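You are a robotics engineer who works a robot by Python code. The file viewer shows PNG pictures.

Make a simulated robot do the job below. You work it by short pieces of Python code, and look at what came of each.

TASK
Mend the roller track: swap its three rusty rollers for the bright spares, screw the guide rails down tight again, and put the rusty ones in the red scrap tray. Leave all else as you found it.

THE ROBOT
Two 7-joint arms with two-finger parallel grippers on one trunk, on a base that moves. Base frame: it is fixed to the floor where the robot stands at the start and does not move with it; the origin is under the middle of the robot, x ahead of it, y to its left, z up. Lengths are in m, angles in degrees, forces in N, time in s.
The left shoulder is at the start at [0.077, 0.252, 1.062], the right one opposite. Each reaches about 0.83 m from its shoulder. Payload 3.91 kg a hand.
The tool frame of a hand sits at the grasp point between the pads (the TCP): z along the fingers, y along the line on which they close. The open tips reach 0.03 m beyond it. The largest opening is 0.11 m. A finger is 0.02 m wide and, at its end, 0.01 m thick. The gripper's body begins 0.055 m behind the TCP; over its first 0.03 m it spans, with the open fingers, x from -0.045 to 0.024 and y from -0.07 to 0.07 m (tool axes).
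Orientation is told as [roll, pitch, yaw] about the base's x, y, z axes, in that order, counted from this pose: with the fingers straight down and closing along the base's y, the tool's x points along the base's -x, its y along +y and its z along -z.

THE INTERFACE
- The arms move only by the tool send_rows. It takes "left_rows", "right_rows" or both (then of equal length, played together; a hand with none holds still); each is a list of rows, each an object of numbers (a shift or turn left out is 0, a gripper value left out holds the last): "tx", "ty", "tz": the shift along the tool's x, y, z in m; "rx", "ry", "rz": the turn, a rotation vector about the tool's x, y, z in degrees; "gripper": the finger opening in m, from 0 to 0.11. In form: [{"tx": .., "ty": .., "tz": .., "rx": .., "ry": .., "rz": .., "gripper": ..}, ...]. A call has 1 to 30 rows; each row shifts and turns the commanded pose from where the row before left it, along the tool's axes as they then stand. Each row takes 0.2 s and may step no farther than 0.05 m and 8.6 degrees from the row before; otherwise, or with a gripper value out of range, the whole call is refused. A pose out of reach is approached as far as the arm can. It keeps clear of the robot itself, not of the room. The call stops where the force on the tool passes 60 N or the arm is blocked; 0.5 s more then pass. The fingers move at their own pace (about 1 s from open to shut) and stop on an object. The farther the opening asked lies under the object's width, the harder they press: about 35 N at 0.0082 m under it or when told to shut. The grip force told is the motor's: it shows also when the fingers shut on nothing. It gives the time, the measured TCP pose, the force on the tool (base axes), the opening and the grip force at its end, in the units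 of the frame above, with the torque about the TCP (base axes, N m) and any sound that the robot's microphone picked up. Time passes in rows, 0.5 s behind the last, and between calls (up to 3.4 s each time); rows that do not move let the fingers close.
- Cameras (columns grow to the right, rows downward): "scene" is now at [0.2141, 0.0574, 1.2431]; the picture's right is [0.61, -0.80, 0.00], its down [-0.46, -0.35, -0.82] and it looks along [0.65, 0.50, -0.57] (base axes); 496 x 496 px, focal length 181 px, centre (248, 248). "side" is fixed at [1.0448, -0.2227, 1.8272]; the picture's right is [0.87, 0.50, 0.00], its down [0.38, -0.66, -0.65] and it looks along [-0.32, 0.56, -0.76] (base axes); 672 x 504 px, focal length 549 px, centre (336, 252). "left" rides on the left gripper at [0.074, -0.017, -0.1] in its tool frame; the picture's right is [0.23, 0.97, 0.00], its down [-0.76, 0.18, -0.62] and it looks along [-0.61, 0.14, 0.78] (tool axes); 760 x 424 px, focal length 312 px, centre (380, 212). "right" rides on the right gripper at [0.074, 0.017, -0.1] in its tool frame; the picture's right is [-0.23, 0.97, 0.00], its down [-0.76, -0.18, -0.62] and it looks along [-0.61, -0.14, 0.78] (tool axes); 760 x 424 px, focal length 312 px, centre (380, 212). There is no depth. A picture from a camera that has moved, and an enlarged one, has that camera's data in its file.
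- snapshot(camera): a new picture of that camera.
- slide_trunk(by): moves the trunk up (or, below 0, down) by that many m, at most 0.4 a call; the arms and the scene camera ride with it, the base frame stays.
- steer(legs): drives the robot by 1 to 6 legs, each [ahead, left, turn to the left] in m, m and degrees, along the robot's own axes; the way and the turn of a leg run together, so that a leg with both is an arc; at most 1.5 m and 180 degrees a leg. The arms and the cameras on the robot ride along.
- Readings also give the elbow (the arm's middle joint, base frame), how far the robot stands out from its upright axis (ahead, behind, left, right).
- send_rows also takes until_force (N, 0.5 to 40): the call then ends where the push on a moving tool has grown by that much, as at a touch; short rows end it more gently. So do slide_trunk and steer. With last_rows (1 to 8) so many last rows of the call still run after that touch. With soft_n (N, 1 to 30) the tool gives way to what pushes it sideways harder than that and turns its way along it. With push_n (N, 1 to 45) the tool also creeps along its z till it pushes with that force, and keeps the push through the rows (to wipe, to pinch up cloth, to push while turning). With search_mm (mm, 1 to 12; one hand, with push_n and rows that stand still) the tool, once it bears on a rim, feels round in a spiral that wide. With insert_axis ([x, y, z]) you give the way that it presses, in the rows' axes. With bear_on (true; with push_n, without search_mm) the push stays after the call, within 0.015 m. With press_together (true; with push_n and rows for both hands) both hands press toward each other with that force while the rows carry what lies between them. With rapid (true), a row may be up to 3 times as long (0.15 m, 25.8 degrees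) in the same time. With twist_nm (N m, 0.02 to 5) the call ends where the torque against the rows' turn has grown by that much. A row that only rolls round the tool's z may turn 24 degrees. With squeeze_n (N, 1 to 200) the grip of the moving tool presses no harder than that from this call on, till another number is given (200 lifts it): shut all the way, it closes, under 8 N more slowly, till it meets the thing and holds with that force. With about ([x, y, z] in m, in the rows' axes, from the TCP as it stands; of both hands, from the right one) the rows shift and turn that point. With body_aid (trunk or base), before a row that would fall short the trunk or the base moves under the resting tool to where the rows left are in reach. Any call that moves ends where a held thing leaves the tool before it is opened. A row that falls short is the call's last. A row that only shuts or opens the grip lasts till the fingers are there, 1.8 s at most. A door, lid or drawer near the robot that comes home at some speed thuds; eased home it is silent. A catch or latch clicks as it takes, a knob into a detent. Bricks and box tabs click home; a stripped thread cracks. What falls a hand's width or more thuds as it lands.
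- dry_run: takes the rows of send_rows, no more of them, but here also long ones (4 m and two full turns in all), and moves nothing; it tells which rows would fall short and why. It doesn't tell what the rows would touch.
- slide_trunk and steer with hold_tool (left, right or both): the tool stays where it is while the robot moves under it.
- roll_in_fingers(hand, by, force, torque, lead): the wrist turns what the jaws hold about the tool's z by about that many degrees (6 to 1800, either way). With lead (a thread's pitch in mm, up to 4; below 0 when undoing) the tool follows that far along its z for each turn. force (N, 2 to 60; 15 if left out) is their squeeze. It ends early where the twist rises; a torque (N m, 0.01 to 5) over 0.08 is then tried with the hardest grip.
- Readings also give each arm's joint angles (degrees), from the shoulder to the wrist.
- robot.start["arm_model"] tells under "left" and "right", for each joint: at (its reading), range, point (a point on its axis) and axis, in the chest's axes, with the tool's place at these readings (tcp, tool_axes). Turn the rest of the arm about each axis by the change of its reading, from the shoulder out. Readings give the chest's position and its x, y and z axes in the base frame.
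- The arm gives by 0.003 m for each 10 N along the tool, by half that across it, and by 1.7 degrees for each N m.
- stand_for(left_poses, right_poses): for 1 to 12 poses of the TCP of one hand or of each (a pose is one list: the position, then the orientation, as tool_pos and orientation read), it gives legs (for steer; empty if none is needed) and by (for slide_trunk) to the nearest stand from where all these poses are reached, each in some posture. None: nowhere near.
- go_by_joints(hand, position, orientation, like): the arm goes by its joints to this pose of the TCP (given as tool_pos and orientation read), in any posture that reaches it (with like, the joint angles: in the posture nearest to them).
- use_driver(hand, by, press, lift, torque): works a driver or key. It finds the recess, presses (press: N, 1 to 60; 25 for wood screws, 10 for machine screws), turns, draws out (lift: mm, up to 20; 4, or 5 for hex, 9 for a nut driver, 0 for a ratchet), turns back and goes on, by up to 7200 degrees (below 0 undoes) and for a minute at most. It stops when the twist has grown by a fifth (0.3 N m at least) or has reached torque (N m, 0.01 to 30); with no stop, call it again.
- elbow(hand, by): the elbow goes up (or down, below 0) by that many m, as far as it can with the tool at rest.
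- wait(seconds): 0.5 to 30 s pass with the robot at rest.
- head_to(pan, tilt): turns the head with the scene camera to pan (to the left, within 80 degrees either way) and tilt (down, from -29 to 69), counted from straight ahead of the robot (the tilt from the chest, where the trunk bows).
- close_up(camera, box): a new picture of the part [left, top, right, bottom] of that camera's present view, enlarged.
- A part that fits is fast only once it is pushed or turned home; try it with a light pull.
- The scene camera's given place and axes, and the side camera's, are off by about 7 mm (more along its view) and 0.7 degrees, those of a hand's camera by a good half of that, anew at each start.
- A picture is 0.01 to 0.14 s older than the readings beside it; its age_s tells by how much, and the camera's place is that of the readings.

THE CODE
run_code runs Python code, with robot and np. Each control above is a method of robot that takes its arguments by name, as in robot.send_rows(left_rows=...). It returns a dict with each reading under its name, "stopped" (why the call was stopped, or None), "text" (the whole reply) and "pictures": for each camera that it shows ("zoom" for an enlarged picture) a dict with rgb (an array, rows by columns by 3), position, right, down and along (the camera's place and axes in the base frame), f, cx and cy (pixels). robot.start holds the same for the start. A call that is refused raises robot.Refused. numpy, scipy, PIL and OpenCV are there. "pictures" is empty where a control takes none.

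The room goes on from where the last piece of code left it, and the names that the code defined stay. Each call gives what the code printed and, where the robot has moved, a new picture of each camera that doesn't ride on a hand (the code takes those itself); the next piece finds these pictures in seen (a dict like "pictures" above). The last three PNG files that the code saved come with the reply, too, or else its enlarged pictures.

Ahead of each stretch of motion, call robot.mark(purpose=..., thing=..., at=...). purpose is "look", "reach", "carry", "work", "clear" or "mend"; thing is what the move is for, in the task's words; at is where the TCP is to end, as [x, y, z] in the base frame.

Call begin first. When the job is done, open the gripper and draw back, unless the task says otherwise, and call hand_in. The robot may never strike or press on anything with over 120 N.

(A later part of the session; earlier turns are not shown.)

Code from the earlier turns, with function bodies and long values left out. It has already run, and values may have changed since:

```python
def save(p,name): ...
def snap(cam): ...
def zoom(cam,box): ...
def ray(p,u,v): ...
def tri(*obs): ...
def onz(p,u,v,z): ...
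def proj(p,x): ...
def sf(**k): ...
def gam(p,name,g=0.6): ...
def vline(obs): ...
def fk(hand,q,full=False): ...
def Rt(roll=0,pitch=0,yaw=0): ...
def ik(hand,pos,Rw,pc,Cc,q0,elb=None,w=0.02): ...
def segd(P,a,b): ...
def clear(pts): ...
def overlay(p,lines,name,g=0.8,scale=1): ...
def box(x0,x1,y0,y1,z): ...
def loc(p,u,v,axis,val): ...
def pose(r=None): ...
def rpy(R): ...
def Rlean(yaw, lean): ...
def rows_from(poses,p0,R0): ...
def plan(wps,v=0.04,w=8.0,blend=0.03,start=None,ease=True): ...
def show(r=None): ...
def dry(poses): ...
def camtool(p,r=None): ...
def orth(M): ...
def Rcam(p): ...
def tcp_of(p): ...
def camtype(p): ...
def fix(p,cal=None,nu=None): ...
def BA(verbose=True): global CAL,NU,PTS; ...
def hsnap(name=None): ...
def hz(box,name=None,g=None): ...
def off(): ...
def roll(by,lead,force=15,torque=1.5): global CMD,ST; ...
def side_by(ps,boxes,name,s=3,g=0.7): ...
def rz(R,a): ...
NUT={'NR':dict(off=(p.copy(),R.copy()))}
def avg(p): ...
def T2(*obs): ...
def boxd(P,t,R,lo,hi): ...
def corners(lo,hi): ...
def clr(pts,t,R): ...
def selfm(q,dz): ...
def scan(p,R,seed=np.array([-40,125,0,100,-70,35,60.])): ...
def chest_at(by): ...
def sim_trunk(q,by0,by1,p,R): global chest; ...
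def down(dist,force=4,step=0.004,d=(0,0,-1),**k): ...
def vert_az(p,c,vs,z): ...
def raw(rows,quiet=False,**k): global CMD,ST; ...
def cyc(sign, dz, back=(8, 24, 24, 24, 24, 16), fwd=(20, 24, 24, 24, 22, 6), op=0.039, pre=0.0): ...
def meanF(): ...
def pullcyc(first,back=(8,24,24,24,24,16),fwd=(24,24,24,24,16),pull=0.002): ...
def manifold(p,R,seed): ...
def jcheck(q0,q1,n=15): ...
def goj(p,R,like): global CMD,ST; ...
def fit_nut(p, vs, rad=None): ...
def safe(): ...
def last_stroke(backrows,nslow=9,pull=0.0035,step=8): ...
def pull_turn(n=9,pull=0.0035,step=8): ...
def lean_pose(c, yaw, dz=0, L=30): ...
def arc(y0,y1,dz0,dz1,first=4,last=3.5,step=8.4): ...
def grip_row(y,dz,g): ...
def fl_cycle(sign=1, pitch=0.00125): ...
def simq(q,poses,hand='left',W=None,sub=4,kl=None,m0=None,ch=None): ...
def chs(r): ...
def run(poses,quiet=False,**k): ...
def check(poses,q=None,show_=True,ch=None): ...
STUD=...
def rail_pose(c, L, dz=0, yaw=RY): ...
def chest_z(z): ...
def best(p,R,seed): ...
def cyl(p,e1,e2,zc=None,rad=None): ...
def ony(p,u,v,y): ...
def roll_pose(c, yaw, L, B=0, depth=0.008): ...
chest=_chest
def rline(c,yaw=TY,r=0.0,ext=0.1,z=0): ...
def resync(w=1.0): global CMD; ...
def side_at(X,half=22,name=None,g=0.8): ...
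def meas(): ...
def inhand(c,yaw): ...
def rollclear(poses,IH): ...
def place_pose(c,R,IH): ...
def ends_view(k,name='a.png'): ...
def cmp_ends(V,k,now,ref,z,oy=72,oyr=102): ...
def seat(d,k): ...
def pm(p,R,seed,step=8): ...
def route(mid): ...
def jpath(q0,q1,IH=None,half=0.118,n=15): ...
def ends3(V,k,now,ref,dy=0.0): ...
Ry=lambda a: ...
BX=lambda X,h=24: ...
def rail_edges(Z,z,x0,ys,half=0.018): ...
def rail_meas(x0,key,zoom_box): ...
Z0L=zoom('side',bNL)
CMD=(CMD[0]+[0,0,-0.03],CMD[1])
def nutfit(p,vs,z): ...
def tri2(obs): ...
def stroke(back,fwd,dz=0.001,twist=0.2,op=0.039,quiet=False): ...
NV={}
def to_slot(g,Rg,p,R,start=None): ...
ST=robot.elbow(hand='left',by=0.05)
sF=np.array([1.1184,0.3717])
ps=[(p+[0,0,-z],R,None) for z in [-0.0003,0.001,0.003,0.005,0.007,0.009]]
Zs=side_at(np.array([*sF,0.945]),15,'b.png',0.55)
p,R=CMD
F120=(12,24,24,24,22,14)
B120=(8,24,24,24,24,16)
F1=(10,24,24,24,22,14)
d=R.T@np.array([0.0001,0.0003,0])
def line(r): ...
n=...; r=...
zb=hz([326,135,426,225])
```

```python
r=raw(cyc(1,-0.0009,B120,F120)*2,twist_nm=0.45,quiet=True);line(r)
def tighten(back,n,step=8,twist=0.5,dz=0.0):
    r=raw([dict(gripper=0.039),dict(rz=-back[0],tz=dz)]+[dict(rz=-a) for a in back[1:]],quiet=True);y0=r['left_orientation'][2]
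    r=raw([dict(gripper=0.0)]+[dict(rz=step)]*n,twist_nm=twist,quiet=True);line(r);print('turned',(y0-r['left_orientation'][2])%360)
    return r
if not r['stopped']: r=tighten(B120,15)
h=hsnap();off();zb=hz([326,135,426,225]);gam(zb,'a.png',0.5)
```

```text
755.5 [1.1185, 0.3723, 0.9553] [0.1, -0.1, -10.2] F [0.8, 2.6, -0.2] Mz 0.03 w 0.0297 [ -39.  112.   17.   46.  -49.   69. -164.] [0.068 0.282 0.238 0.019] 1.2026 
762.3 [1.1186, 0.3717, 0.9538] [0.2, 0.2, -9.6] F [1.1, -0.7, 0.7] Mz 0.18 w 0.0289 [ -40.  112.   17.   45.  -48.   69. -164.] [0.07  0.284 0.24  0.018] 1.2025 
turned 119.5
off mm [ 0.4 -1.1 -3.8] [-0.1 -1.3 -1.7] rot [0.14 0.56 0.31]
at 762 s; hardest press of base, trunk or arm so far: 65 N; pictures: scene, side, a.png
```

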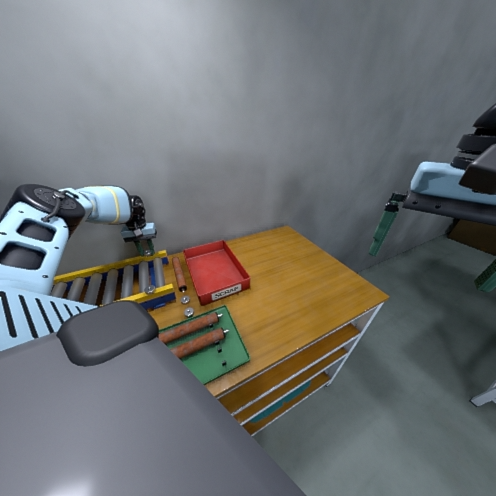

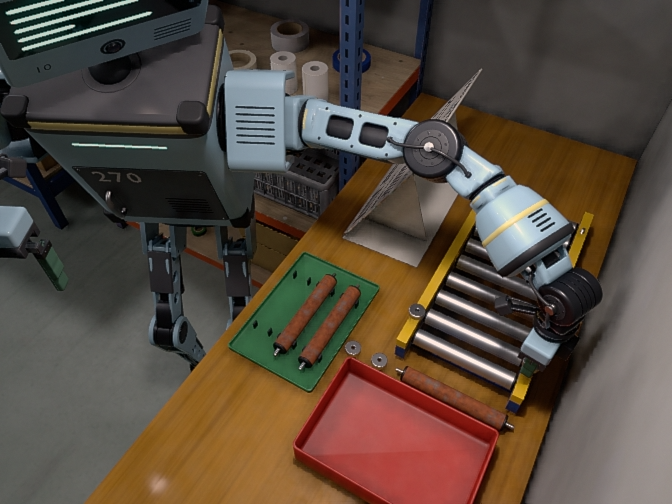

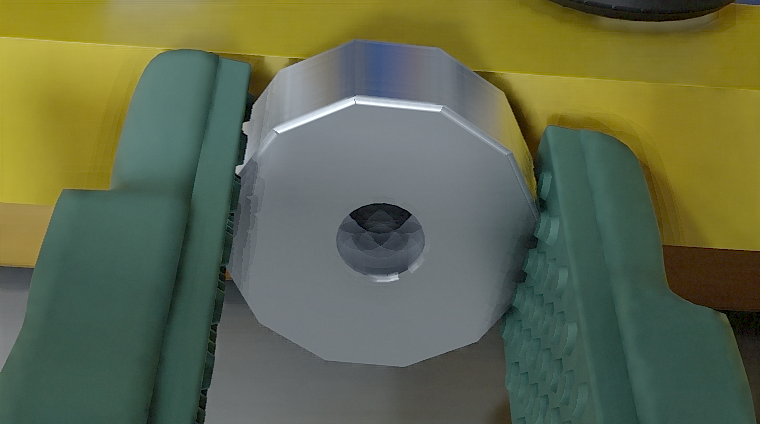

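```python
B90=(8,24,24,24,10)
r=tighten(B90,15,step=6,twist=0.5,dz=-0.0005)
h=hsnap();off();zb=hz([326,135,426,225]);gam(zb,'a.png',0.5)
```

```text
769.3 [1.1184, 0.3712, 0.9559] [0.2, -0.1, 37.0] F [-0.6, 0.7, -1.2] Mz -0.19 w 0.0287 [ -38.  114.   11.   45.  -43.   68. -118.] [0.076 0.314 0.24  0.019] 1.2025 stopped in row 9 (left hand): the torque grew by the amount asked; the
turned 43.2
off mm [0. 0. 0.] [0.1 1.2 0.4] rot [-0.25  0.24  0.05]
at 769 s; hardest press of base, trunk or arm so far: 65 N; pictures: scene, side, a.png
```

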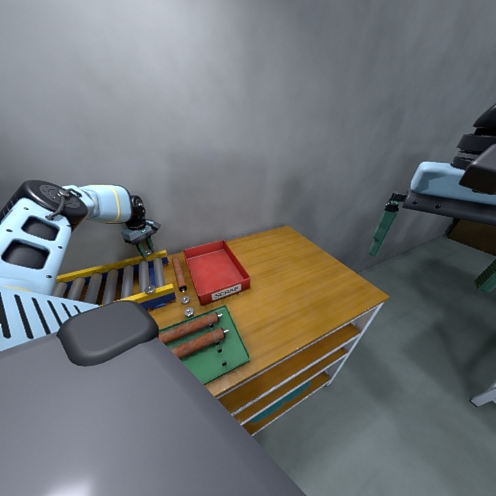

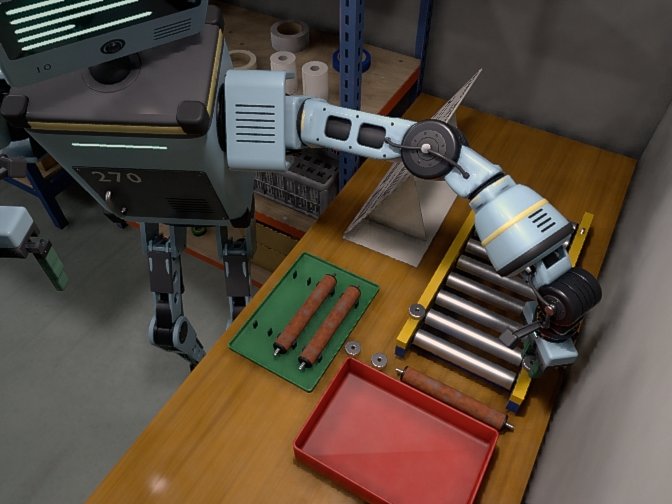

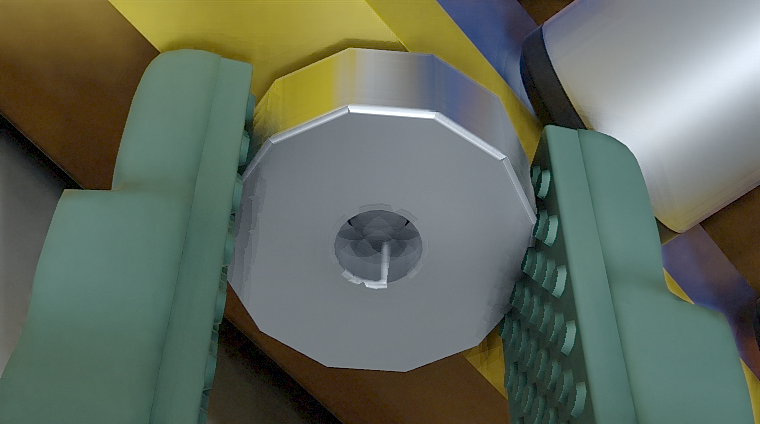

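```python
zb0=zb
r=raw([dict(rz=3)]*7+[dict()],quiet=True);line(r)
h=hsnap();off();zb=hz([326,135,426,225]);side_by([zb0,zb],[(180,0,580,424)]*2,'a.png',2,0.5)
```

```text
771.1 [1.1166, 0.3708, 0.9552] [0.2, 0.1, 17.7] F [0.3, 1.5, 0.0] Mz 0.46 w 0.0287 [ -38.  113.   13.   45.  -45.   68. -137.] [0.074 0.314 0.24  0.019] 1.2026 
off mm [-1.8 -0.4 -0.7] [-0.7  1.2  0.9] rot [-0.17  0.11  1.8 ]
at 771 s; hardest press of base, trunk or arm so far: 65 N; pictures: scene, side, a.png
```

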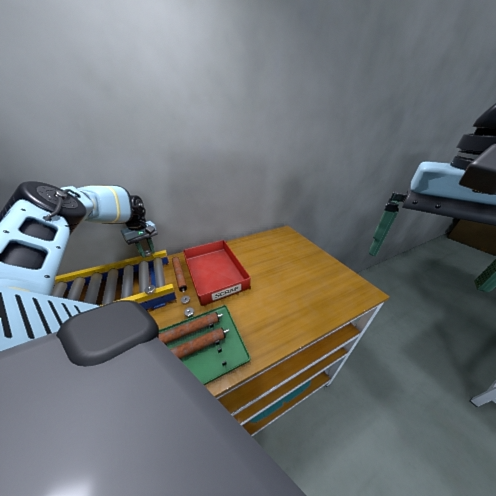

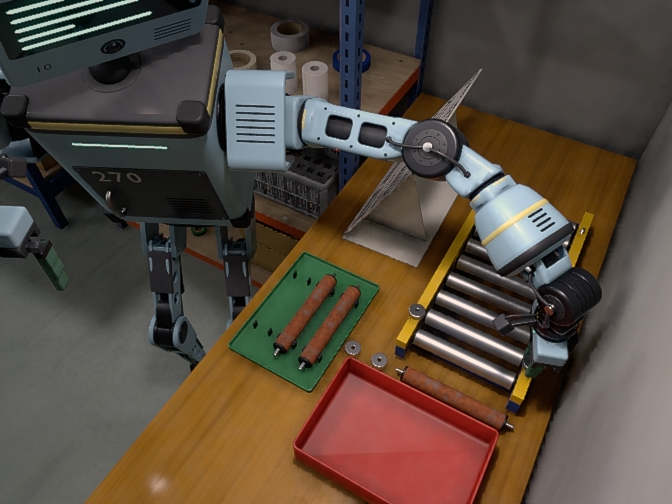

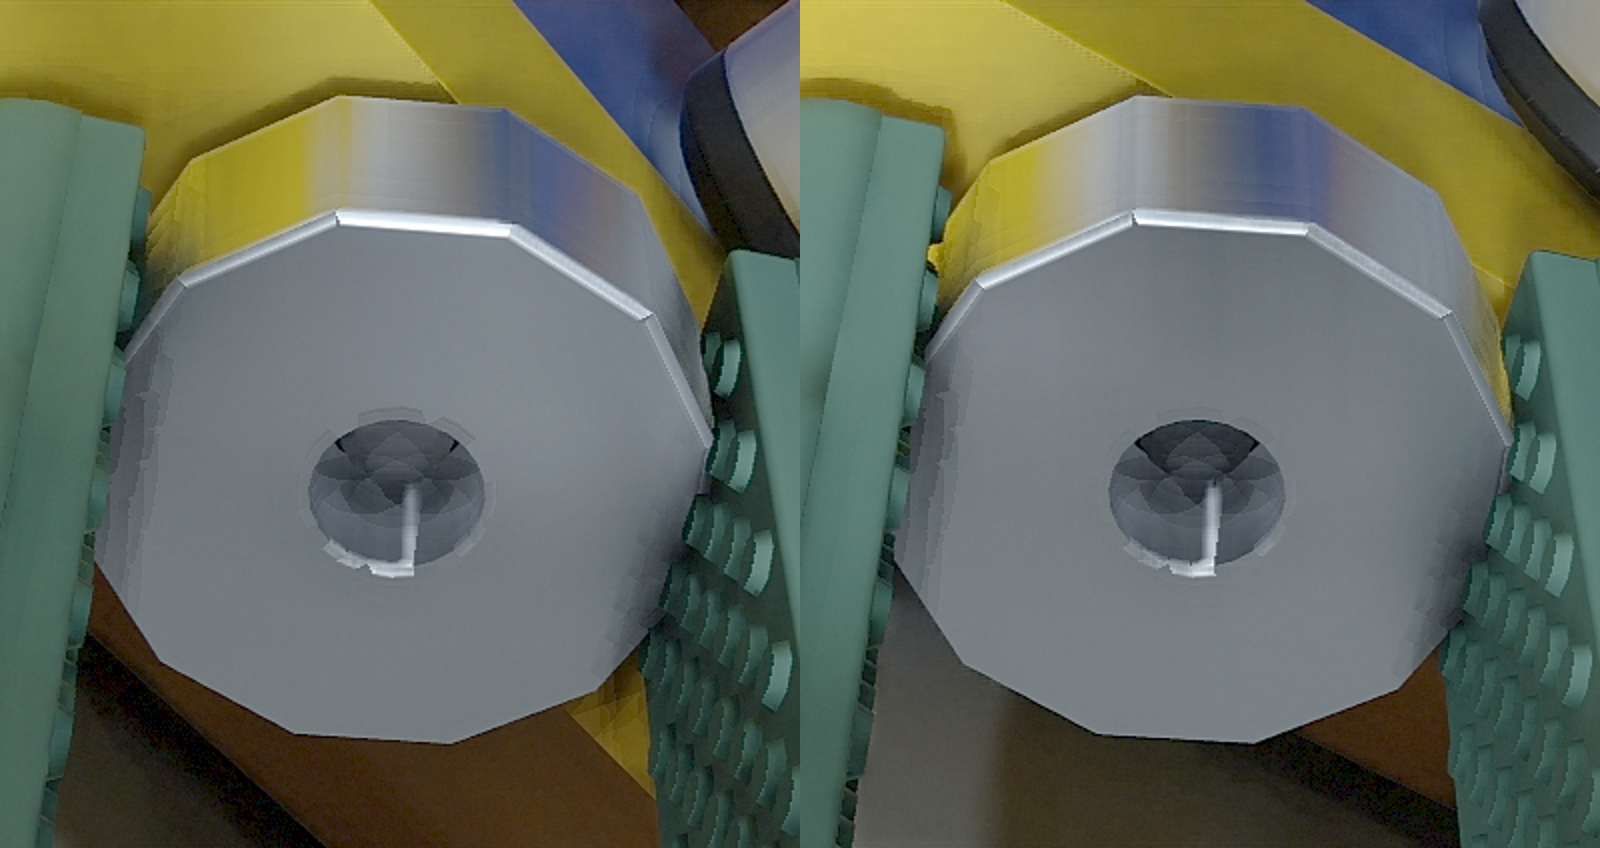

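```python
resync();p,R=CMD
C,va=NV['NL'];y0=(va-1+15+15)%30-15;print(y0)
g=np.array([C[0]+0.0003,C[1]+0.0003,0.8835])
sL=np.array([0.8965,0.7603]);hvL=np.array([*sL,0.975])
def yawpath(P,Y,G=None,**k):
    return plan([(np.array(a,float),Rt(yaw=y),G) for a,y in zip(P,Y)],**k)
yc=rpy(R)[2]
for yaw in (y0,y0+180):
    Rg=Rt(yaw=yaw)
    pl=yawpath([p+[0,0,0.032],[1.0,0.335,0.99],[0.9,0.305,0.99],g+[0.008,0.003,0.1],g+[0,0,0.026]],[yc,yc+(yaw-yc)*0.33,yc+(yaw-yc)*0.66,yaw,yaw],0.04,v=0.038)
    fin=plan([(g,Rg,None)],start=pl[-1][:2]);print('pick yaw',yaw);q=check(pl+fin)
    ye=288 if yaw>90 else -72
    pl2=yawpath([g+[0,0,0.06],[0.83,0.30,1.0],[0.92,0.47,1.01],[0.92,0.68,1.005],hvL+[0,0,0.02],hvL],[yaw,yaw+(ye-yaw)*0.08,yaw+(ye-yaw)*0.5,yaw+(ye-yaw)*0.9,ye,ye],v=0.038,start=(g,Rg))
    for qs in (q,ik('left',g,Rg,*chest(),np.array([-21,136,-14,122,-80,20,yaw-76]))[0]):
        q2=check(pl2,qs)
```

```text
-6.343440295636334
pick yaw -6.343440295636334
n 16 clear [0.078 0.193 0.224 0.02 ] at [0 8 6 0] ens [0.078, 0.078, -0.01] err 0.0 q [-17. 118.  -3. 122. -92.  42. -80.] elb [0.829 0.486 1.302] margin J4 19
n 19 clear [-0.029  0.038  0.072  0.213] at [10  9 12 13] ens [-0.067, -0.041, -0.068] err 0.0563 q [  -6.  125. -103.   93. -129.  -50. -145.] elb [0.803 0.53  1.348] margin J7 2
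n 19 clear [0.008 0.038 0.046 0.213] at [14  9 14 13] ens [0.015, -0.054, -0.03] err 0.0729 q [   6.  127. -105.   93. -140.  -45. -138.] elb [0.786 0.555 1.367] margin J7 2
pick yaw 173.65655970436367
n 27 clear [0.078 0.194 0.232 0.02 ] at [ 0 19  6  0] ens [0.078, 0.078, -0.012] err 0.0 q [-23. 145. -16. 122. -66.  13.  88.] elb [0.78  0.365 1.37 ] margin J2 2
n 20 clear [0.049 0.053 0.131 0.212] at [19 18 18 11] ens [0.044, 0.037, 0.046] err 0.0 q [  47.  135. -108.   93.  -21.   40.   86.] elb [0.699 0.669 1.384] margin J2 3
n 20 clear [0.047 0.053 0.119 0.212] at [19 18 18 11] ens [0.044, 0.037, 0.045] err 0.0 q [  51.  136. -108.   93.  -27.   41.   90.] elb [0.69 0.68 1.38] margin J2 8
at 771 s; hardest press of base, trunk or arm so far: 65 N; pictures: none, as the robot has not moved
```

```python
pS=np.array([*sL,0.955])
M=manifold(pS,Rt(yaw=288),[-25,121,-96,92,66,56,29])
for m in M[::5]:
    o=simq(m[0],[(pS,Rt(yaw=288-a),None) for a in np.arange(15,181,15)])
    cl=np.array([clr(pts,pS,Rt(yaw=288-a)) for (qq,pts,e),a in zip(o,np.arange(15,181,15))])
    print(m[0].round(),m[1].round(3),m[2].round(3),round(m[3]),'-> end',o[-1][0].round(),cl.min(0).round(3))
```

```text
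[ 123.  147.  -95.   92. -100.   92.  118.] [0.589 0.785 1.137] [-0.051  0.061 -0.002  0.236] 0 -> end [ 105.  145. -100.   92.  -86.   77.  -61.] [-0.023  0.072  0.005  0.196]
[114. 146. -98.  92. -93.  84. 119.] [0.591 0.789 1.176] [-0.037  0.061 -0.001  0.236] 1 -> end [ 105.  145. -100.   92.  -86.   77.  -61.] [-0.023  0.072  0.005  0.196]
[ 105.  145. -100.   92.  -86.   76.  119.] [0.597 0.787 1.215] [-0.023  0.061  0.005  0.236] 2 -> end [ 105.  145. -100.   92.  -86.   77.  -61.] [-0.023  0.072  0.005  0.196]
[  96.  144. -103.   92.  -79.   69.  118.] [0.608 0.78  1.252] [-0.01   0.061  0.015  0.236] 3 -> end [ 104.  145. -100.   92.  -86.   76.  -61.] [-0.022  0.072  0.005  0.196]
[  87.  142. -105.   92.  -71.   61.  116.] [0.621 0.768 1.284] [0.    0.061 0.03  0.236] 5 -> end [ 101.  144. -101.   92.  -83.   73.  -61.] [-0.017  0.072  0.008  0.196]
[  79.  140. -107.   92.  -62.   54.  112.] [0.637 0.752 1.312] [0.01  0.061 0.048 0.236] 7 -> end [  98.  144. -102.   92.  -80.   70.  -62.] [-0.013  0.072  0.012  0.196]
[  70.  138. -108.   92.  -53.   49.  107.] [0.654 0.734 1.334] [0.018 0.061 0.069 0.236] 9 -> end [  95.  143. -103.   92.  -77.   68.  -62.] [-0.009  0.072  0.017  0.196]
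[  63.  136. -109.   92.  -44.   44.  102.] [0.671 0.715 1.351] [0.024 0.061 0.091 0.236] 11 -> end [  91.  143. -104.   92.  -75.   65.  -63.] [-0.005  0.072  0.022  0.196]
[  56.  135. -109.   92.  -34.   40.   95.] [0.688 0.695 1.363] [0.029 0.061 0.112 0.236] 12 -> end [  88.  142. -105.   92.  -72.   62.  -64.] [-0.001  0.072  0.028  0.196]
[  49.  133. -110.   92.  -24.   38.   88.] [0.703 0.677 1.37 ] [0.033 0.061 0.131 0.236] 14 -> end [  85.  141. -105.   92.  -68.   59.  -65.] [0.003 0.072 0.035 0.196]
[  43.  131. -110.   92.  -14.   36.   81.] [0.717 0.659 1.375] [0.037 0.061 0.149 0.236] 16 -> end [  81.  140. -106.   92.  -64.   56.  -67.] [0.007 0.072 0.043 0.196]
[  37.  130. -109.   92.   -3.   36.   73.] [0.731 0.642 1.377] [0.039 0.061 0.166 0.236] 17 -> end [  76.  139. -107.   92.  -60.   53.  -69.] [0.012 0.072 0.054 0.196]
[  31.  129. -109.   92.    7.   36.   65.] [0.744 0.624 1.376] [0.041 0.061 0.181 0.236] 18 -> end [  71.  138. -108.   92.  -54.   49.  -72.] [0.017 0.072 0.067 0.196]
[  24.  127. -108.   92.   17.   37.   58.] [0.758 0.607 1.374] [0.043 0.061 0.194 0.236] 20 -> end [  66.  137. -108.   92.  -47.   46.  -76.] [0.022 0.072 0.083 0.196]
[  17.  126. -107.   92.   27.   39.   50.] [0.771 0.588 1.368] [0.044 0.061 0.206 0.236] 21 -> end [  59.  135. -109.   92.  -39.   42.  -82.] [0.027 0.072 0.102 0.196]
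[  10.  125. -105.   92.   37.   41.   44.] [0.784 0.57  1.36 ] [0.045 0.061 0.216 0.236] 22 -> end [  52.  134. -109.   92.  -28.   39.  -89.] [0.032 0.072 0.123 0.196]
[   1.  124. -104.   92.   46.   45.   38.] [0.798 0.551 1.348] [0.044 0.061 0.224 0.236] 23 -> end [  44.  132. -109.   92.  -15.   37.  -98.] [0.036 0.072 0.147 0.196]
[  -8.  122. -101.   92.   54.   49.   33.] [0.81  0.532 1.333] [0.044 0.061 0.231 0.236] 25 -> end [  34.  129. -109.   92.    1.   36. -110.] [0.04  0.072 0.172 0.196]
[-18. 122. -98.  92.  61.  54.  29.] [0.821 0.514 1.315] [0.042 0.061 0.235 0.236] 25 -> end [  22.  127. -108.   92.   21.   37. -125.] [0.043 0.072 0.199 0.196]
[-29. 121. -95.  92.  68.  59.  26.] [0.831 0.498 1.293] [0.041 0.061 0.238 0.236] 26 -> end [   5.  124. -104.   92.   42.   43. -140.] [0.041 0.072 0.221 0.196]
[-39. 121. -91.  92.  75.  65.  24.] [0.839 0.484 1.269] [0.038 0.061 0.239 0.236] 26 -> end [ -16.  122.  -99.   92.   60.   53. -150.] [0.038 0.072 0.234 0.196]
[-50. 121. -88.  92.  80.  71.  23.] [0.844 0.472 1.242] [0.035 0.061 0.24  0.236] 16 -> end [ -36.  121.  -92.   92.   73.   63. -156.] [0.035 0.072 0.239 0.196]
[-61. 121. -84.  92.  86.  77.  22.] [0.847 0.464 1.214] [0.029 0.061 0.241 0.236] 5 -> end [ -56.  121.  -86.   92.   83.   74. -158.] [0.03  0.072 0.24  0.196]
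at 771 s; hardest press of base, trunk or arm so far: 65 N; pictures: none, as the robot has not moved
```

```python
Rg=Rt(yaw=y0);qs=np.array([-17,118,-3,122,-92,42,-80.])
qL=np.array([-22,122,-97,93,63,56,28.])
for S in ([0.82,0.29,1.0],[0.86,0.33,1.05],[0.92,0.42,1.06],[0.92,0.42,1.10],[0.95,0.5,1.05]):
    for ys in (y0,-40):
        pl2=yawpath([g+[0,0,0.06],S],[y0,ys],v=0.038,start=(g,Rg));qa=check(pl2,qs,show_=False)
        o=simq(qs,pl2);cm=min(clr(pts,P[0],P[1])[0] for (qq,pts,e),P in zip(o,pl2))
        for zE in (1.0,1.03):
            qb=ik('left',np.array([*sL,zE]),Rt(yaw=288),*chest(),qL)[0]
            print(S,round(ys),zE,qa.round(),round(cm,3),end=' ');jcheck(qa,qb,25)
```

```text
[0.82, 0.29, 1.0] -6 1.0 [ 14. 122. -16. 124. -73.  54. -96.] 0.093 joint path clear [0.013 0.    0.225 0.231] [13 15  0 15] zmin 0.91 mid [0.767 0.509 0.912]
[0.82, 0.29, 1.0] -6 1.03 [ 14. 122. -16. 124. -73.  54. -96.] 0.093 joint path clear [0.015 0.    0.225 0.229] [12 16  0 15] zmin 0.921 mid [0.767 0.521 0.921]
[0.82, 0.29, 1.0] -40 1.0 [  15.  119.  -16.  124.  -75.   57. -129.] 0.093 joint path clear [0.01  0.    0.223 0.233] [13 17  0 16] zmin 0.909 mid [0.76  0.506 0.911]
[0.82, 0.29, 1.0] -40 1.03 [  15.  119.  -16.  124.  -75.   57. -129.] 0.093 joint path clear [0.012 0.    0.223 0.231] [12 16  0 15] zmin 0.92 mid [0.759 0.518 0.92 ]
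[0.86, 0.33, 1.05] -6 1.0 [  29.  126.  -28.  120.  -64.   60. -111.] 0.093 joint path clear [0.028 0.    0.205 0.216] [14 17  0 12] zmin 0.927 mid [0.796 0.505 0.935]
[0.86, 0.33, 1.05] -6 1.03 [  29.  126.  -28.  120.  -64.   60. -111.] 0.093 joint path clear [0.031 0.    0.205 0.215] [12 16  0 12] zmin 0.941 mid [0.794 0.517 0.944]
[0.86, 0.33, 1.05] -40 1.0 [  32.  123.  -28.  120.  -66.   63. -144.] 0.093 joint path clear [0.025 0.    0.202 0.218] [14 17  0 12] zmin 0.925 mid [0.789 0.502 0.934]
[0.86, 0.33, 1.05] -40 1.03 [  32.  123.  -28.  120.  -66.   63. -144.] 0.093 joint path clear [0.028 0.    0.202 0.217] [13 16  0 11] zmin 0.94 mid [0.787 0.514 0.943]
[0.92, 0.42, 1.06] -6 1.0 [  41.  130.  -48.  111.  -58.   61. -133.] 0.094 joint path clear [0.042 0.006 0.176 0.194] [16 15  0  7] zmin 0.944 mid [0.832 0.546 0.952]
[0.92, 0.42, 1.06] -6 1.03 [  41.  130.  -48.  111.  -58.   61. -133.] 0.094 joint path clear [0.048 0.005 0.176 0.194] [15 15  0  7] zmin 0.959 mid [0.828 0.558 0.962]
[0.92, 0.42, 1.06] -40 1.0 [  44.  128.  -48.  111.  -61.   63. -165.] 0.094 joint path clear [0.04  0.005 0.172 0.194] [16 16  0  7] zmin 0.943 mid [0.826 0.543 0.951]
[0.92, 0.42, 1.06] -40 1.03 [  44.  128.  -48.  111.  -61.   63. -165.] 0.094 joint path clear [0.045 0.006 0.172 0.194] [15 15  0  7] zmin 0.958 mid [0.823 0.555 0.96 ]
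[0.92, 0.42, 1.1] -6 1.0 [  43.  132.  -44.  109.  -56.   67. -134.] 0.093 joint path clear [0.048 0.015 0.167 0.186] [18 17  0  8] zmin 0.951 mid [0.84  0.528 0.967]
[0.92, 0.42, 1.1] -6 1.03 [  43.  132.  -44.  109.  -56.   67. -134.] 0.093 joint path clear [0.055 0.014 0.167 0.186] [16 16  0  8] zmin 0.968 mid [0.836 0.54  0.977]
[0.92, 0.42, 1.1] -40 1.0 [  47.  130.  -44.  109.  -59.   70. -166.] 0.093 joint path clear [0.045 0.013 0.163 0.186] [17 17  0  8] zmin 0.949 mid [0.834 0.524 0.966]
[0.92, 0.42, 1.1] -40 1.03 [  47.  130.  -44.  109.  -59.   70. -166.] 0.093 joint path clear [0.052 0.011 0.163 0.186] [16 16  0  8] zmin 0.966 mid [0.83  0.537 0.975]
[0.95, 0.5, 1.05] -6 1.0 [  47.  132.  -61.  104.  -56.   59. -148.] 0.087 joint path clear [0.051 0.029 0.156 0.181] [17 15  0  4] zmin 0.956 mid [0.852 0.586 0.961]
[0.95, 0.5, 1.05] -6 1.03 [  47.  132.  -61.  104.  -56.   59. -148.] 0.087 joint path clear [0.057 0.027 0.156 0.181] [21 14  0  4] zmin 0.971 mid [0.847 0.598 0.971]
[0.95, 0.5, 1.05] -40 1.0 [  98.  119.  -77.  104.  -84.   91. -170.] 0.046 joint path clear [0.027 0.    0.127 0.18 ] [15 16  0  4] zmin 0.955 mid [0.802 0.556 0.966]
[0.95, 0.5, 1.05] -40 1.03 [  98.  119.  -77.  104.  -84.   91. -170.] 0.046 joint path clear [0.028 0.    0.127 0.18 ] [13 15  0  4] zmin 0.971 mid [0.797 0.57  0.973]
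at 771 s; hardest press of base, trunk or arm so far: 65 N; pictures: none, as the robot has not moved
```

```python
def jc(q0,q1,n=21):
    pw,Cw=chest();C=[];P=[]
    for s in np.linspace(0,1,n):
        q=np.array(q0)*(1-s)+np.array(q1)*s;t,R,pts,_=fk('left',q,True)
        P.append(Cw@(t+0.03*R[:,2])+pw);C.append(clr((Cw@pts.T).T+pw,Cw@t+pw,Cw@R))
    return np.array(C).min(0),np.array(P)[:,2].min()
res=[]
Es=[]
for E in ([0.8965,0.7603,1.05],[0.94,0.74,1.03],[0.97,0.72,1.03],[0.97,0.72,1.06],[1.0,0.70,1.04]):
    back=yawpath([hvL+[0,0,0.02],E],[288,288],v=0.035,start=(hvL,Rt(yaw=288)));qb=check(back,ik('left',hvL,Rt(yaw=288),*chest(),qL)[0],show_=False);Es.append((E,qb));print(E,qb.round())
for S in ([0.92,0.42,1.08],[0.96,0.40,1.05],[0.96,0.48,1.06],[1.0,0.42,1.05],[1.0,0.5,1.06]):
    for ys in (y0,40,80):
        pl2=yawpath([g+[0,0,0.06],[0.83,0.30,1.0],S],[y0,y0+0.2*(ys-y0),ys],v=0.038,start=(g,Rg));o=simq(qs,pl2);qa=o[-1][0]
        cm=min(clr(pts,P[0],P[1])[:3].min() for (qq,pts,e),P in zip(o,pl2))
        for E,qb in Es:
            c,zm=jc(qa,qb);res.append((min(c.min(),cm,zm-0.90),S,round(ys),E,qa.round(),c.round(3),round(zm,3),round(cm,3)))
res.sort(key=lambda x:-x[0])
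for r_ in res[:14]: print(r_)
```

```text
[0.8965, 0.7603, 1.05] [ -21.  129. -108.   93.   61.   68.   29.]
[0.94, 0.74, 1.03] [ -24.  128. -101.   86.   59.   66.   38.]
[0.97, 0.72, 1.03] [-26. 128. -97.  82.  58.  67.  44.]
[0.97, 0.72, 1.06] [ -25.  130. -101.   81.   58.   71.   44.]
[1.0, 0.7, 1.04] [-28. 128. -95.  76.  57.  70.  50.]
(np.float64(0.06863409145989507), [0.96, 0.48, 1.06], 80, [0.97, 0.72, 1.06], array([ 35., 134., -56., 102., -47.,  56., -66.]), array([0.101, 0.078, 0.182, 0.143]), np.float64(0.969), np.float64(0.093))
(np.float64(0.06835143464612792), [1.0, 0.5, 1.06], 80, [0.97, 0.72, 1.06], array([ 34., 130., -57.,  91., -45.,  60., -72.]), array([0.108, 0.097, 0.189, 0.118]), np.float64(0.968), np.float64(0.093))
(np.float64(0.06597568299485046), [0.96, 0.48, 1.06], 40, [0.97, 0.72, 1.06], array([  41.,  132.,  -56.,  102.,  -52.,   59., -102.]), array([0.096, 0.077, 0.172, 0.15 ]), np.float64(0.966), np.float64(0.094))
(np.float64(0.06578761880581752), [1.0, 0.5, 1.06], 80, [1.0, 0.7, 1.04], array([ 34., 130., -57.,  91., -45.,  60., -72.]), array([0.113, 0.115, 0.189, 0.107]), np.float64(0.966), np.float64(0.093))
(np.float64(0.06562046338775385), [1.0, 0.5, 1.06], 40, [0.97, 0.72, 1.06], array([  40.,  127.,  -57.,   91.,  -51.,   63., -109.]), array([0.104, 0.097, 0.18 , 0.129]), np.float64(0.966), np.float64(0.094))
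(np.float64(0.06544193249754571), [0.96, 0.48, 1.06], 80, [1.0, 0.7, 1.04], array([ 35., 134., -56., 102., -47.,  56., -66.]), array([0.107, 0.097, 0.182, 0.131]), np.float64(0.965), np.float64(0.093))
(np.float64(0.06402615985420812), [0.96, 0.48, 1.06], -6, [0.97, 0.72, 1.06], array([  46.,  129.,  -57.,  102.,  -57.,   63., -145.]), array([0.091, 0.074, 0.164, 0.156]), np.float64(0.964), np.float64(0.094))
(np.float64(0.06350213074474109), [1.0, 0.5, 1.06], -6, [0.97, 0.72, 1.06], array([  45.,  125.,  -57.,   91.,  -56.,   67., -152.]), array([0.1  , 0.089, 0.173, 0.131]), np.float64(0.964), np.float64(0.094))
(np.float64(0.06336882519940257), [1.0, 0.5, 1.06], 40, [1.0, 0.7, 1.04], array([  40.,  127.,  -57.,   91.,  -51.,   63., -109.]), array([0.11 , 0.115, 0.18 , 0.114]), np.float64(0.963), np.float64(0.094))
(np.float64(0.06300243952592444), [0.96, 0.48, 1.06], 40, [1.0, 0.7, 1.04], array([  41.,  132.,  -56.,  102.,  -52.,   59., -102.]), array([0.103, 0.096, 0.172, 0.132]), np.float64(0.963), np.float64(0.094))
(np.float64(0.062074591892520944), [0.92, 0.42, 1.08], 80, [0.97, 0.72, 1.06], array([ 32., 138., -46., 110., -47.,  56., -55.]), array([0.095, 0.062, 0.188, 0.16 ]), np.float64(0.967), np.float64(0.093))
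(np.float64(0.06177637019761495), [0.92, 0.42, 1.08], 80, [1.0, 0.7, 1.04], array([ 32., 138., -46., 110., -47.,  56., -55.]), array([0.101, 0.085, 0.188, 0.132]), np.float64(0.962), np.float64(0.093))
(np.float64(0.06152567443486412), [1.0, 0.5, 1.06], -6, [1.0, 0.7, 1.04], array([  45.,  125.,  -57.,   91.,  -56.,   67., -152.]), array([0.106, 0.107, 0.173, 0.119]), np.float64(0.962), np.float64(0.094))
(np.float64(0.06122468759489752), [0.96, 0.48, 1.06], -6, [1.0, 0.7, 1.04], array([  46.,  129.,  -57.,  102.,  -57.,   63., -145.]), array([0.098, 0.096, 0.164, 0.132]), np.float64(0.961), np.float64(0.094))
at 771 s; hardest press of base, trunk or arm so far: 65 N; pictures: none, as the robot has not moved
```

```python
robot.mark(purpose='clear',thing='thumb nut on the far right stud',at=[float(a) for a in p+[0,0,0.032]])
run([(p,R,0.04)],quiet=True)
robot.mark(purpose='reach',thing='thumb nut for the near left stud',at=[float(a) for a in g])
Rg=Rt(yaw=y0)
pl=yawpath([p+[0,0,0.034],[1.0,0.335,0.992],[0.9,0.305,0.992],g+[0.008,0.003,0.1],g+[0,0,0.026]],[yc,yc+(y0-yc)*0.33,yc+(y0-yc)*0.66,y0,y0],0.04,v=0.038)
run(pl);print(safe())
h=hsnap('a.png');off();resync();h['cmd']=(CMD[0].copy(),CMD[1].copy())
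zb=hz([333,125,413,190]);gam(zb,'b.png',0.7)
check(plan([(g,Rg,None)]))
```

```text
t 774.8 tcp [0.8023, 0.2873, 0.91] [0.2, 0.2, -7.2] F [-0.7, 0.2, -0.5] M [0.02, 0.02, 0.01] w 0.0399 gf 0.1
  q [-4.9, 107.3, -4.6, 124.3, -93.3, 56.3, -84.4] elb [0.8291, 0.5407, 1.2726] chest [0.2778, 0.3733, 1.2036] stopped: None
   ["left joints allow a turn about the tool's z of: [80.0, -260.0]", 'hardest press of base, trunk or arm so far: 65 N']
[0.0573 0.1977 0.2286 0.3351]
off mm [0.1 7.3 0.5] [-3.   7.8  1.3] rot [ 0.14  0.31 -0.85]
n 3 clear [0.057 0.2   0.23  0.335] at [0 0 0 2] ens [0.057, 0.057, 0.045] err 0.0 q [-18. 108.   4. 122. -96.  53. -81.] elb [0.836 0.521 1.263] margin J4 20
at 775 s; hardest press of base, trunk or arm so far: 65 N; pictures: scene, side, a.png, b.png
```

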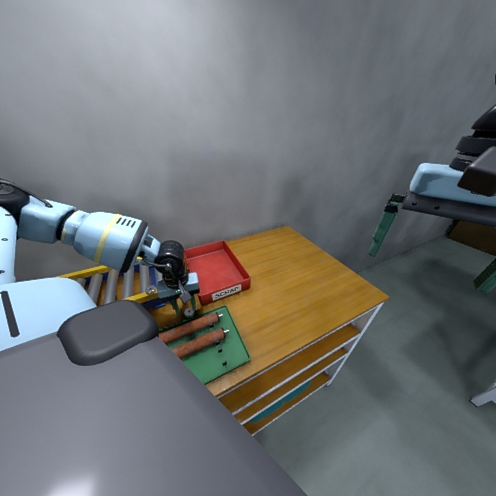

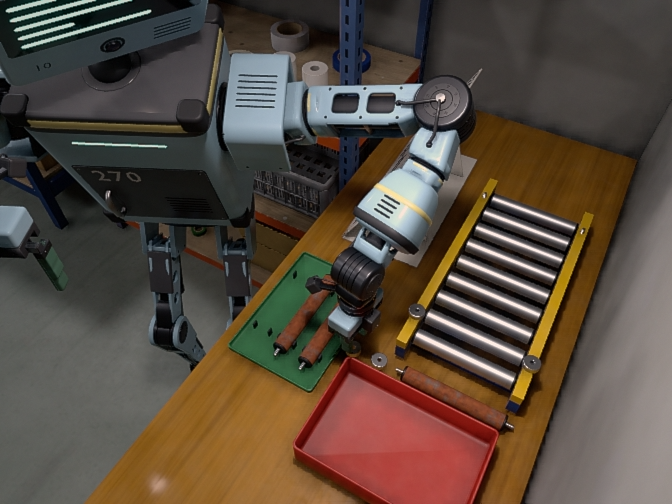

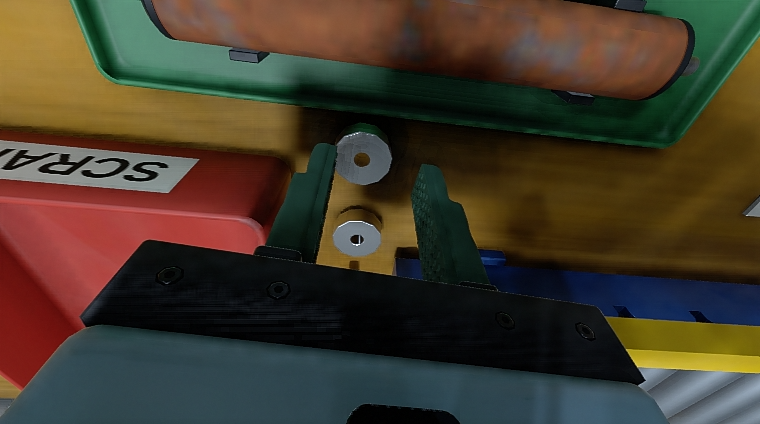

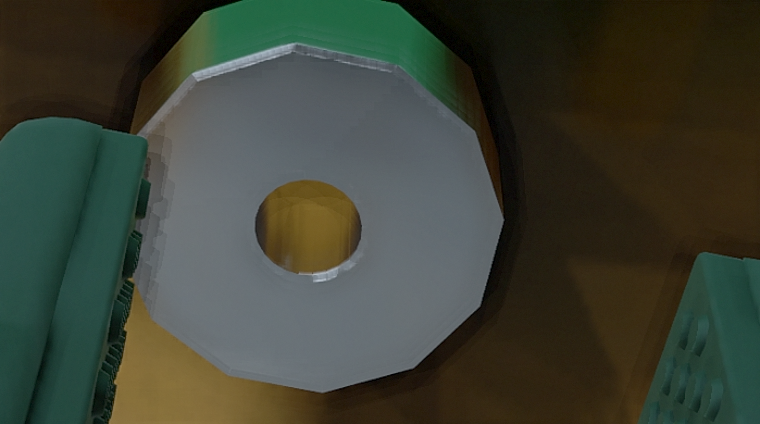

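```python
vs=[(296,43),(399,66),(476,132),(504,217),(480,305),(414,369),(322,392),(229,376),(152,318),(193,71)]
C,r_,va=nutfit(zb,vs,0.866);print(C,r_,va)
yaw=(va+15+15)%30-15
g=np.array([C[0]+0.0003,C[1]+0.0004,0.8833]);Rg=Rt(yaw=yaw)
pl=plan([(g+[0,0,0.018],Rg,None),(g,Rg,None)],v=0.011,blend=0.004)
run(pl+[(g,Rg,0.0)]);print(safe())
h=hsnap();off();zb=hz([326,135,426,225]);gam(zb,'a.png',0.6)
resync(0.7);p,R=CMD
S=np.array([0.96,0.48,1.06]);E=np.array([0.97,0.72,1.05])
back=yawpath([hvL+[0,0,0.02],E],[288,288],v=0.035,start=(hvL,Rt(yaw=288)));qb=check(back,ik('left',hvL,Rt(yaw=288),*chest(),qL)[0],show_=False)
for ys in (40,80,110):
    pl2=yawpath([p+[0,0,0.06],[0.83,0.30,1.0],S],[yaw,yaw+0.2*(ys-yaw),ys],v=0.038);qa=check(pl2);print(jc(qa,qb))
```

```text
[0.8019 0.2801 0.866 ] 0.01600347975271856 7.762861435389738
t 776.7 tcp [0.8039, 0.2779, 0.8826] [-0.1, -0.3, -7.5] F [0.2, 0.0, 0.3] M [-0.02, 0.01, 0.0] w 0.0299 gf 35.2
  q [-18.2, 108.4, 3.9, 121.5, -96.4, 52.1, -82.3] elb [0.8338, 0.5209, 1.2635] chest [0.2778, 0.3733, 1.2036] stopped: None
   ["left joints allow a turn about the tool's z of: [90.0, -250.0]", 'hardest press of base, trunk or arm so far: 65 N']
[0.0603 0.2102 0.2336 0.3341]
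off mm [ 1.7 -2.6 -0.7] [ 0.8 -0.7 -0.5] rot [-0.14 -0.23 -0.27]
n 11 clear [0.061 0.113 0.165 0.177] at [ 0  8 10 10] ens [0.061, 0.061, 0.039] err 0.0 q [ 45. 129. -57. 102. -56.  62. -99.] elb [0.731 0.643 1.378] margin J2 18
(array([0.0912, 0.0691, 0.1649, 0.1541]), np.float64(0.9610407048155017))
n 15 clear [0.061 0.115 0.172 0.174] at [ 0 11 14 14] ens [0.061, 0.061, 0.04] err 0.0 q [ 40. 131. -56. 102. -52.  59. -62.] elb [0.73  0.63  1.391] margin J2 16
(array([0.0947, 0.0677, 0.1717, 0.147 ]), np.float64(0.9625371239126793))
n 18 clear [0.061 0.114 0.178 0.17 ] at [ 0 13 17 17] ens [0.061, 0.061, 0.039] err 0.0 q [ 37. 133. -56. 102. -49.  57. -34.] elb [0.729 0.617 1.401] margin J2 14
(array([0.0977, 0.0677, 0.1781, 0.1395]), np.float64(0.9641269869429221))
at 777 s; hardest press of base, trunk or arm so far: 65 N; pictures: scene, side, a.png
```

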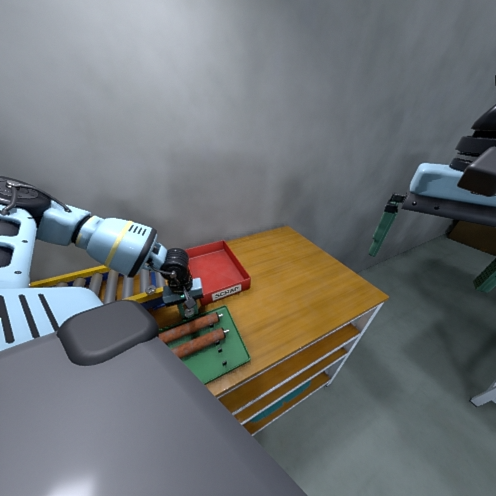

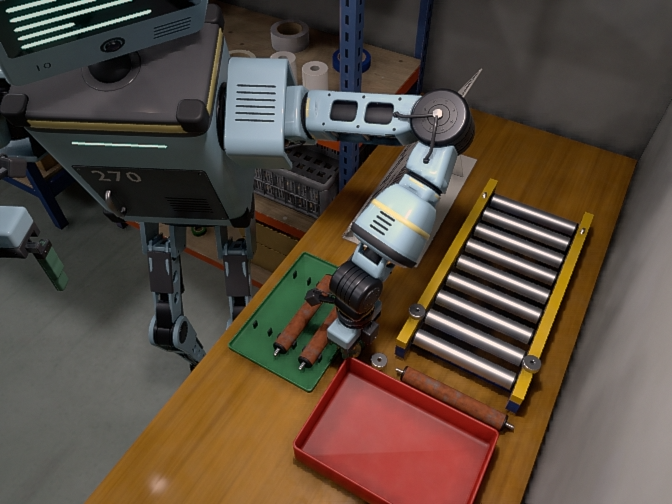

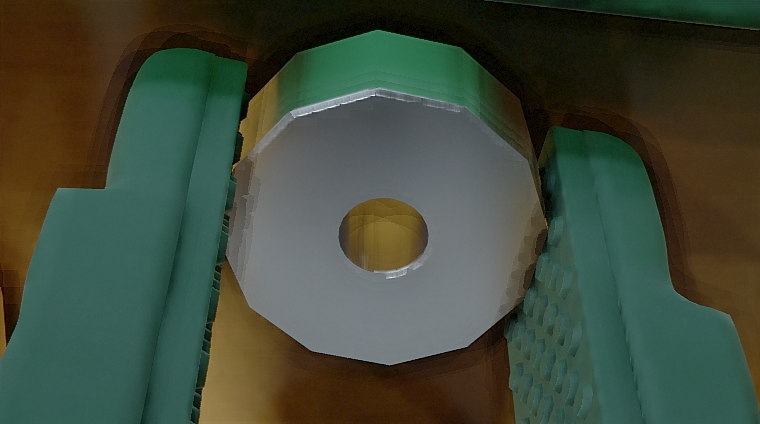

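```python
robot.mark(purpose='carry',thing='thumb nut for the near left stud',at=[sL[0],sL[1],0.9605])
pl2=yawpath([p+[0,0,0.06],[0.83,0.30,1.0],S],[yaw,yaw+0.2*(55-yaw),55],v=0.038)
run(pl2);print(safe())
c,zm=jc(ST['left_joint angles'],qb);print(c,zm)
if c.min()>0.05 and zm>0.955:
    goj(E,Rt(yaw=288),qb);print(safe())
    pl3=yawpath([hvL+[0.004,-0.002,0.022],hvL],[288,288],v=0.03);check(pl3)
```

```text
t 779.5 tcp [0.9611, 0.4817, 1.0592] [-0.2, -0.2, 55.0] F [0.9, -0.4, -0.9] M [0.01, 0.0, 0.0] w 0.0299 gf 34.5
  q [44.2, 129.8, -56.9, 101.9, -55.9, 61.4, -85.1] elb [0.7297, 0.6395, 1.3785] chest [0.2778, 0.3733, 1.2036] stopped: None
   ["left joints allow a turn about the tool's z of: [90.0, -290.0]", 'hardest press of base, trunk or arm so far: 65 N']
[0.1243 0.1208 0.1657 0.1729]
[0.0918 0.0679 0.1657 0.1524] 0.9612508845647958
t 783.7 tcp [0.9704, 0.7193, 1.0503] [-0.1, 0.0, -72.0] F [-0.5, 0.5, -1.4] M [0.01, 0.01, -0.01] w 0.0299 gf 34.8
  q [-22.2, 129.4, -99.6, 81.0, 54.8, 68.3, 45.3] elb [0.8168, 0.4715, 1.3359] chest [0.2778, 0.3714, 1.2028] stopped: None
   ['hardest press of base, trunk or arm so far: 65 N']
[0.1264 0.1245 0.2412 0.1618]
n 6 clear [0.054 0.054 0.237 0.171] at [5 5 5 0] ens [0.054, 0.053, 0.051] err 0.0 q [ -17.  123. -101.   93.   60.   56.   30.] elb [0.818 0.508 1.324] margin J2 18
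at 784 s; hardest press of base, trunk or arm so far: 65 N; pictures: scene, side
```

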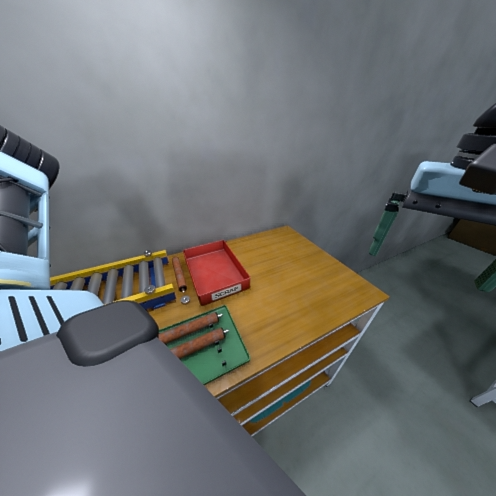

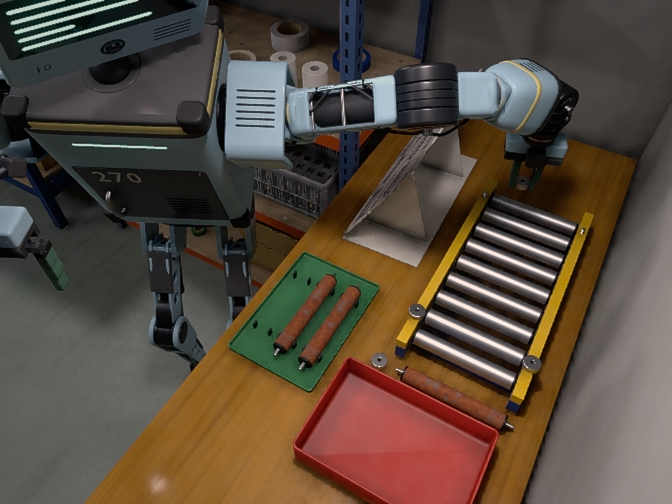

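```python
h0=hsnap('c.png');off()
ecc=Rt(yaw=288)@np.array([0.0013,0,0])
pl3=yawpath([hvL-ecc+[0.004,-0.002,0.022],hvL-ecc],[288,288],v=0.03)
run(pl3);print(safe())
h=hsnap();off();resync();h['cmd']=(CMD[0].copy(),CMD[1].copy())
zb=hz([326,125,426,225]);gam(zb,'a.png',0.5)
Zs=side_at(np.array([*sL,0.952]),16,'b.png',0.5)
```

```text
off mm [ 0.4 -0.7  0.3] [0.5 0.5 0.9] rot [0.13 0.09 0.07]
t 785.3 tcp [0.8973, 0.7592, 0.9748] [-0.1, -0.1, -72.1] F [0.7, -0.5, -0.1] M [0.02, -0.02, 0.03] w 0.0299 gf 34.9
  q [-18.1, 123.3, -100.1, 92.7, 60.5, 56.1, 29.7] elb [0.8195, 0.5053, 1.3242] chest [0.2771, 0.3714, 1.2036] stopped: None
   ["left joints allow a turn about the tool's z of: [280.0, -150.0]", 'hardest press of base, trunk or arm so far: 65 N']
[0.0535 0.0548 0.237  0.235 ]
off mm [ 0.4  0.1 -0.2] [-0.8  0.7 -0.1] rot [ 0.13  0.2  -0.06]
at 785 s; hardest press of base, trunk or arm so far: 65 N; pictures: scene, side, c.png, a.png, b.png
```

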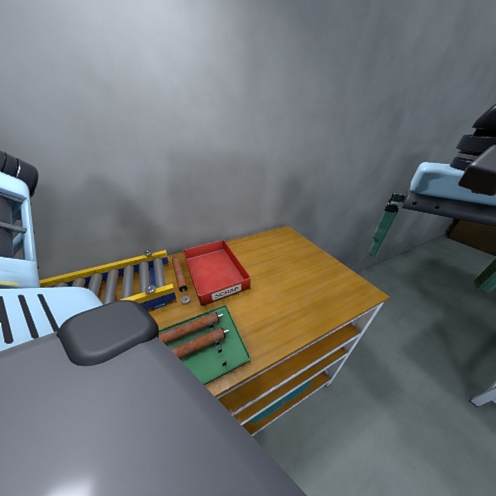

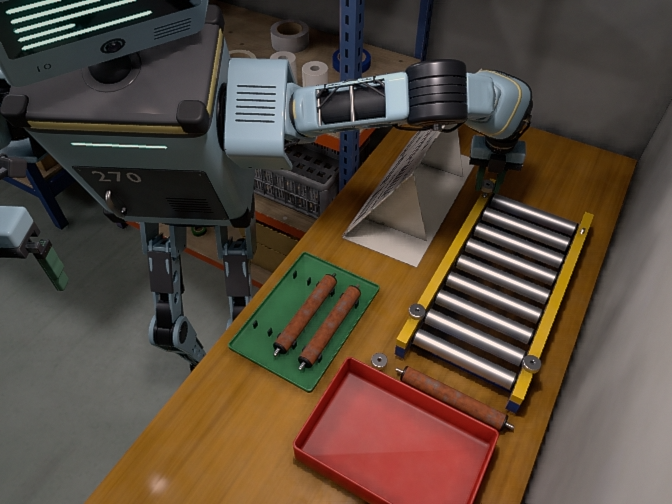

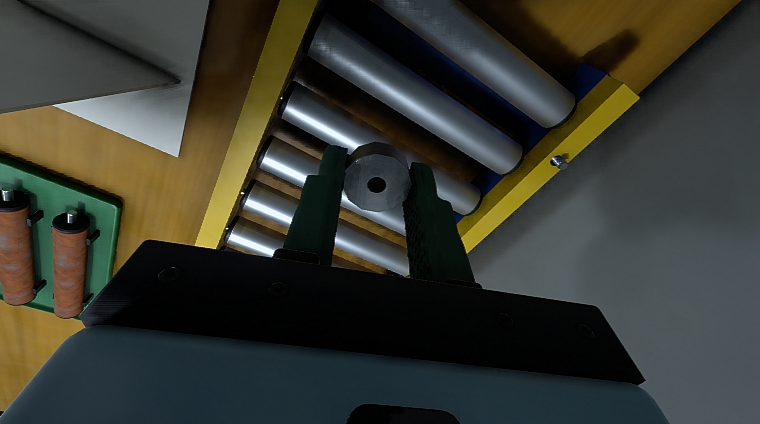

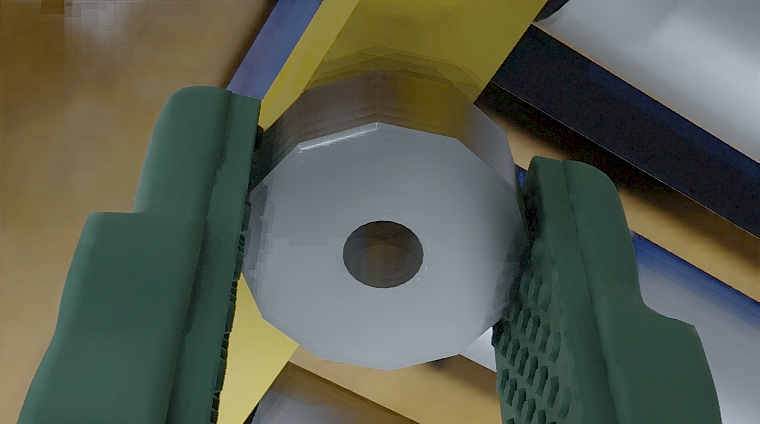

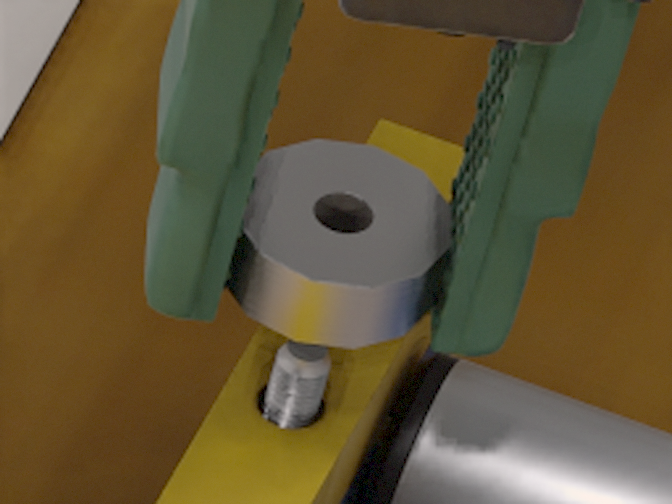

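```python
X,e=tri2([(zb,383,254),(Zs,344,212)]);print(X,e,CMD[0]);IHn=CMD[1].T@(X-CMD[0]);print(IHn)
for z in (0.932,0.9315,0.931): print('stud tip by side',onz(fix(Z0L),996-672,284,z))
print('stud base',onz(fix(Zs),293,403,0.922),STUD['NL'],NUT['NL']['off'][0])
```

```text
[0.8959 0.7614 0.9589] [array([0.2, 0.1]), array([-0.1, -0. ])] [0.8967 0.7595 0.9749]
[ 0.0021 -0.0002  0.016 ]
stud tip by side [0.8961 0.76   0.932 ]
stud tip by side [0.896  0.7605 0.9315]
stud tip by side [0.8959 0.7611 0.931 ]
stud base [0.8966 0.7595 0.922 ] [0.8967 0.7605] [0.8968 0.7605 0.9628]
at 785 s; hardest press of base, trunk or arm so far: 65 N; pictures: none, as the robot has not moved
```

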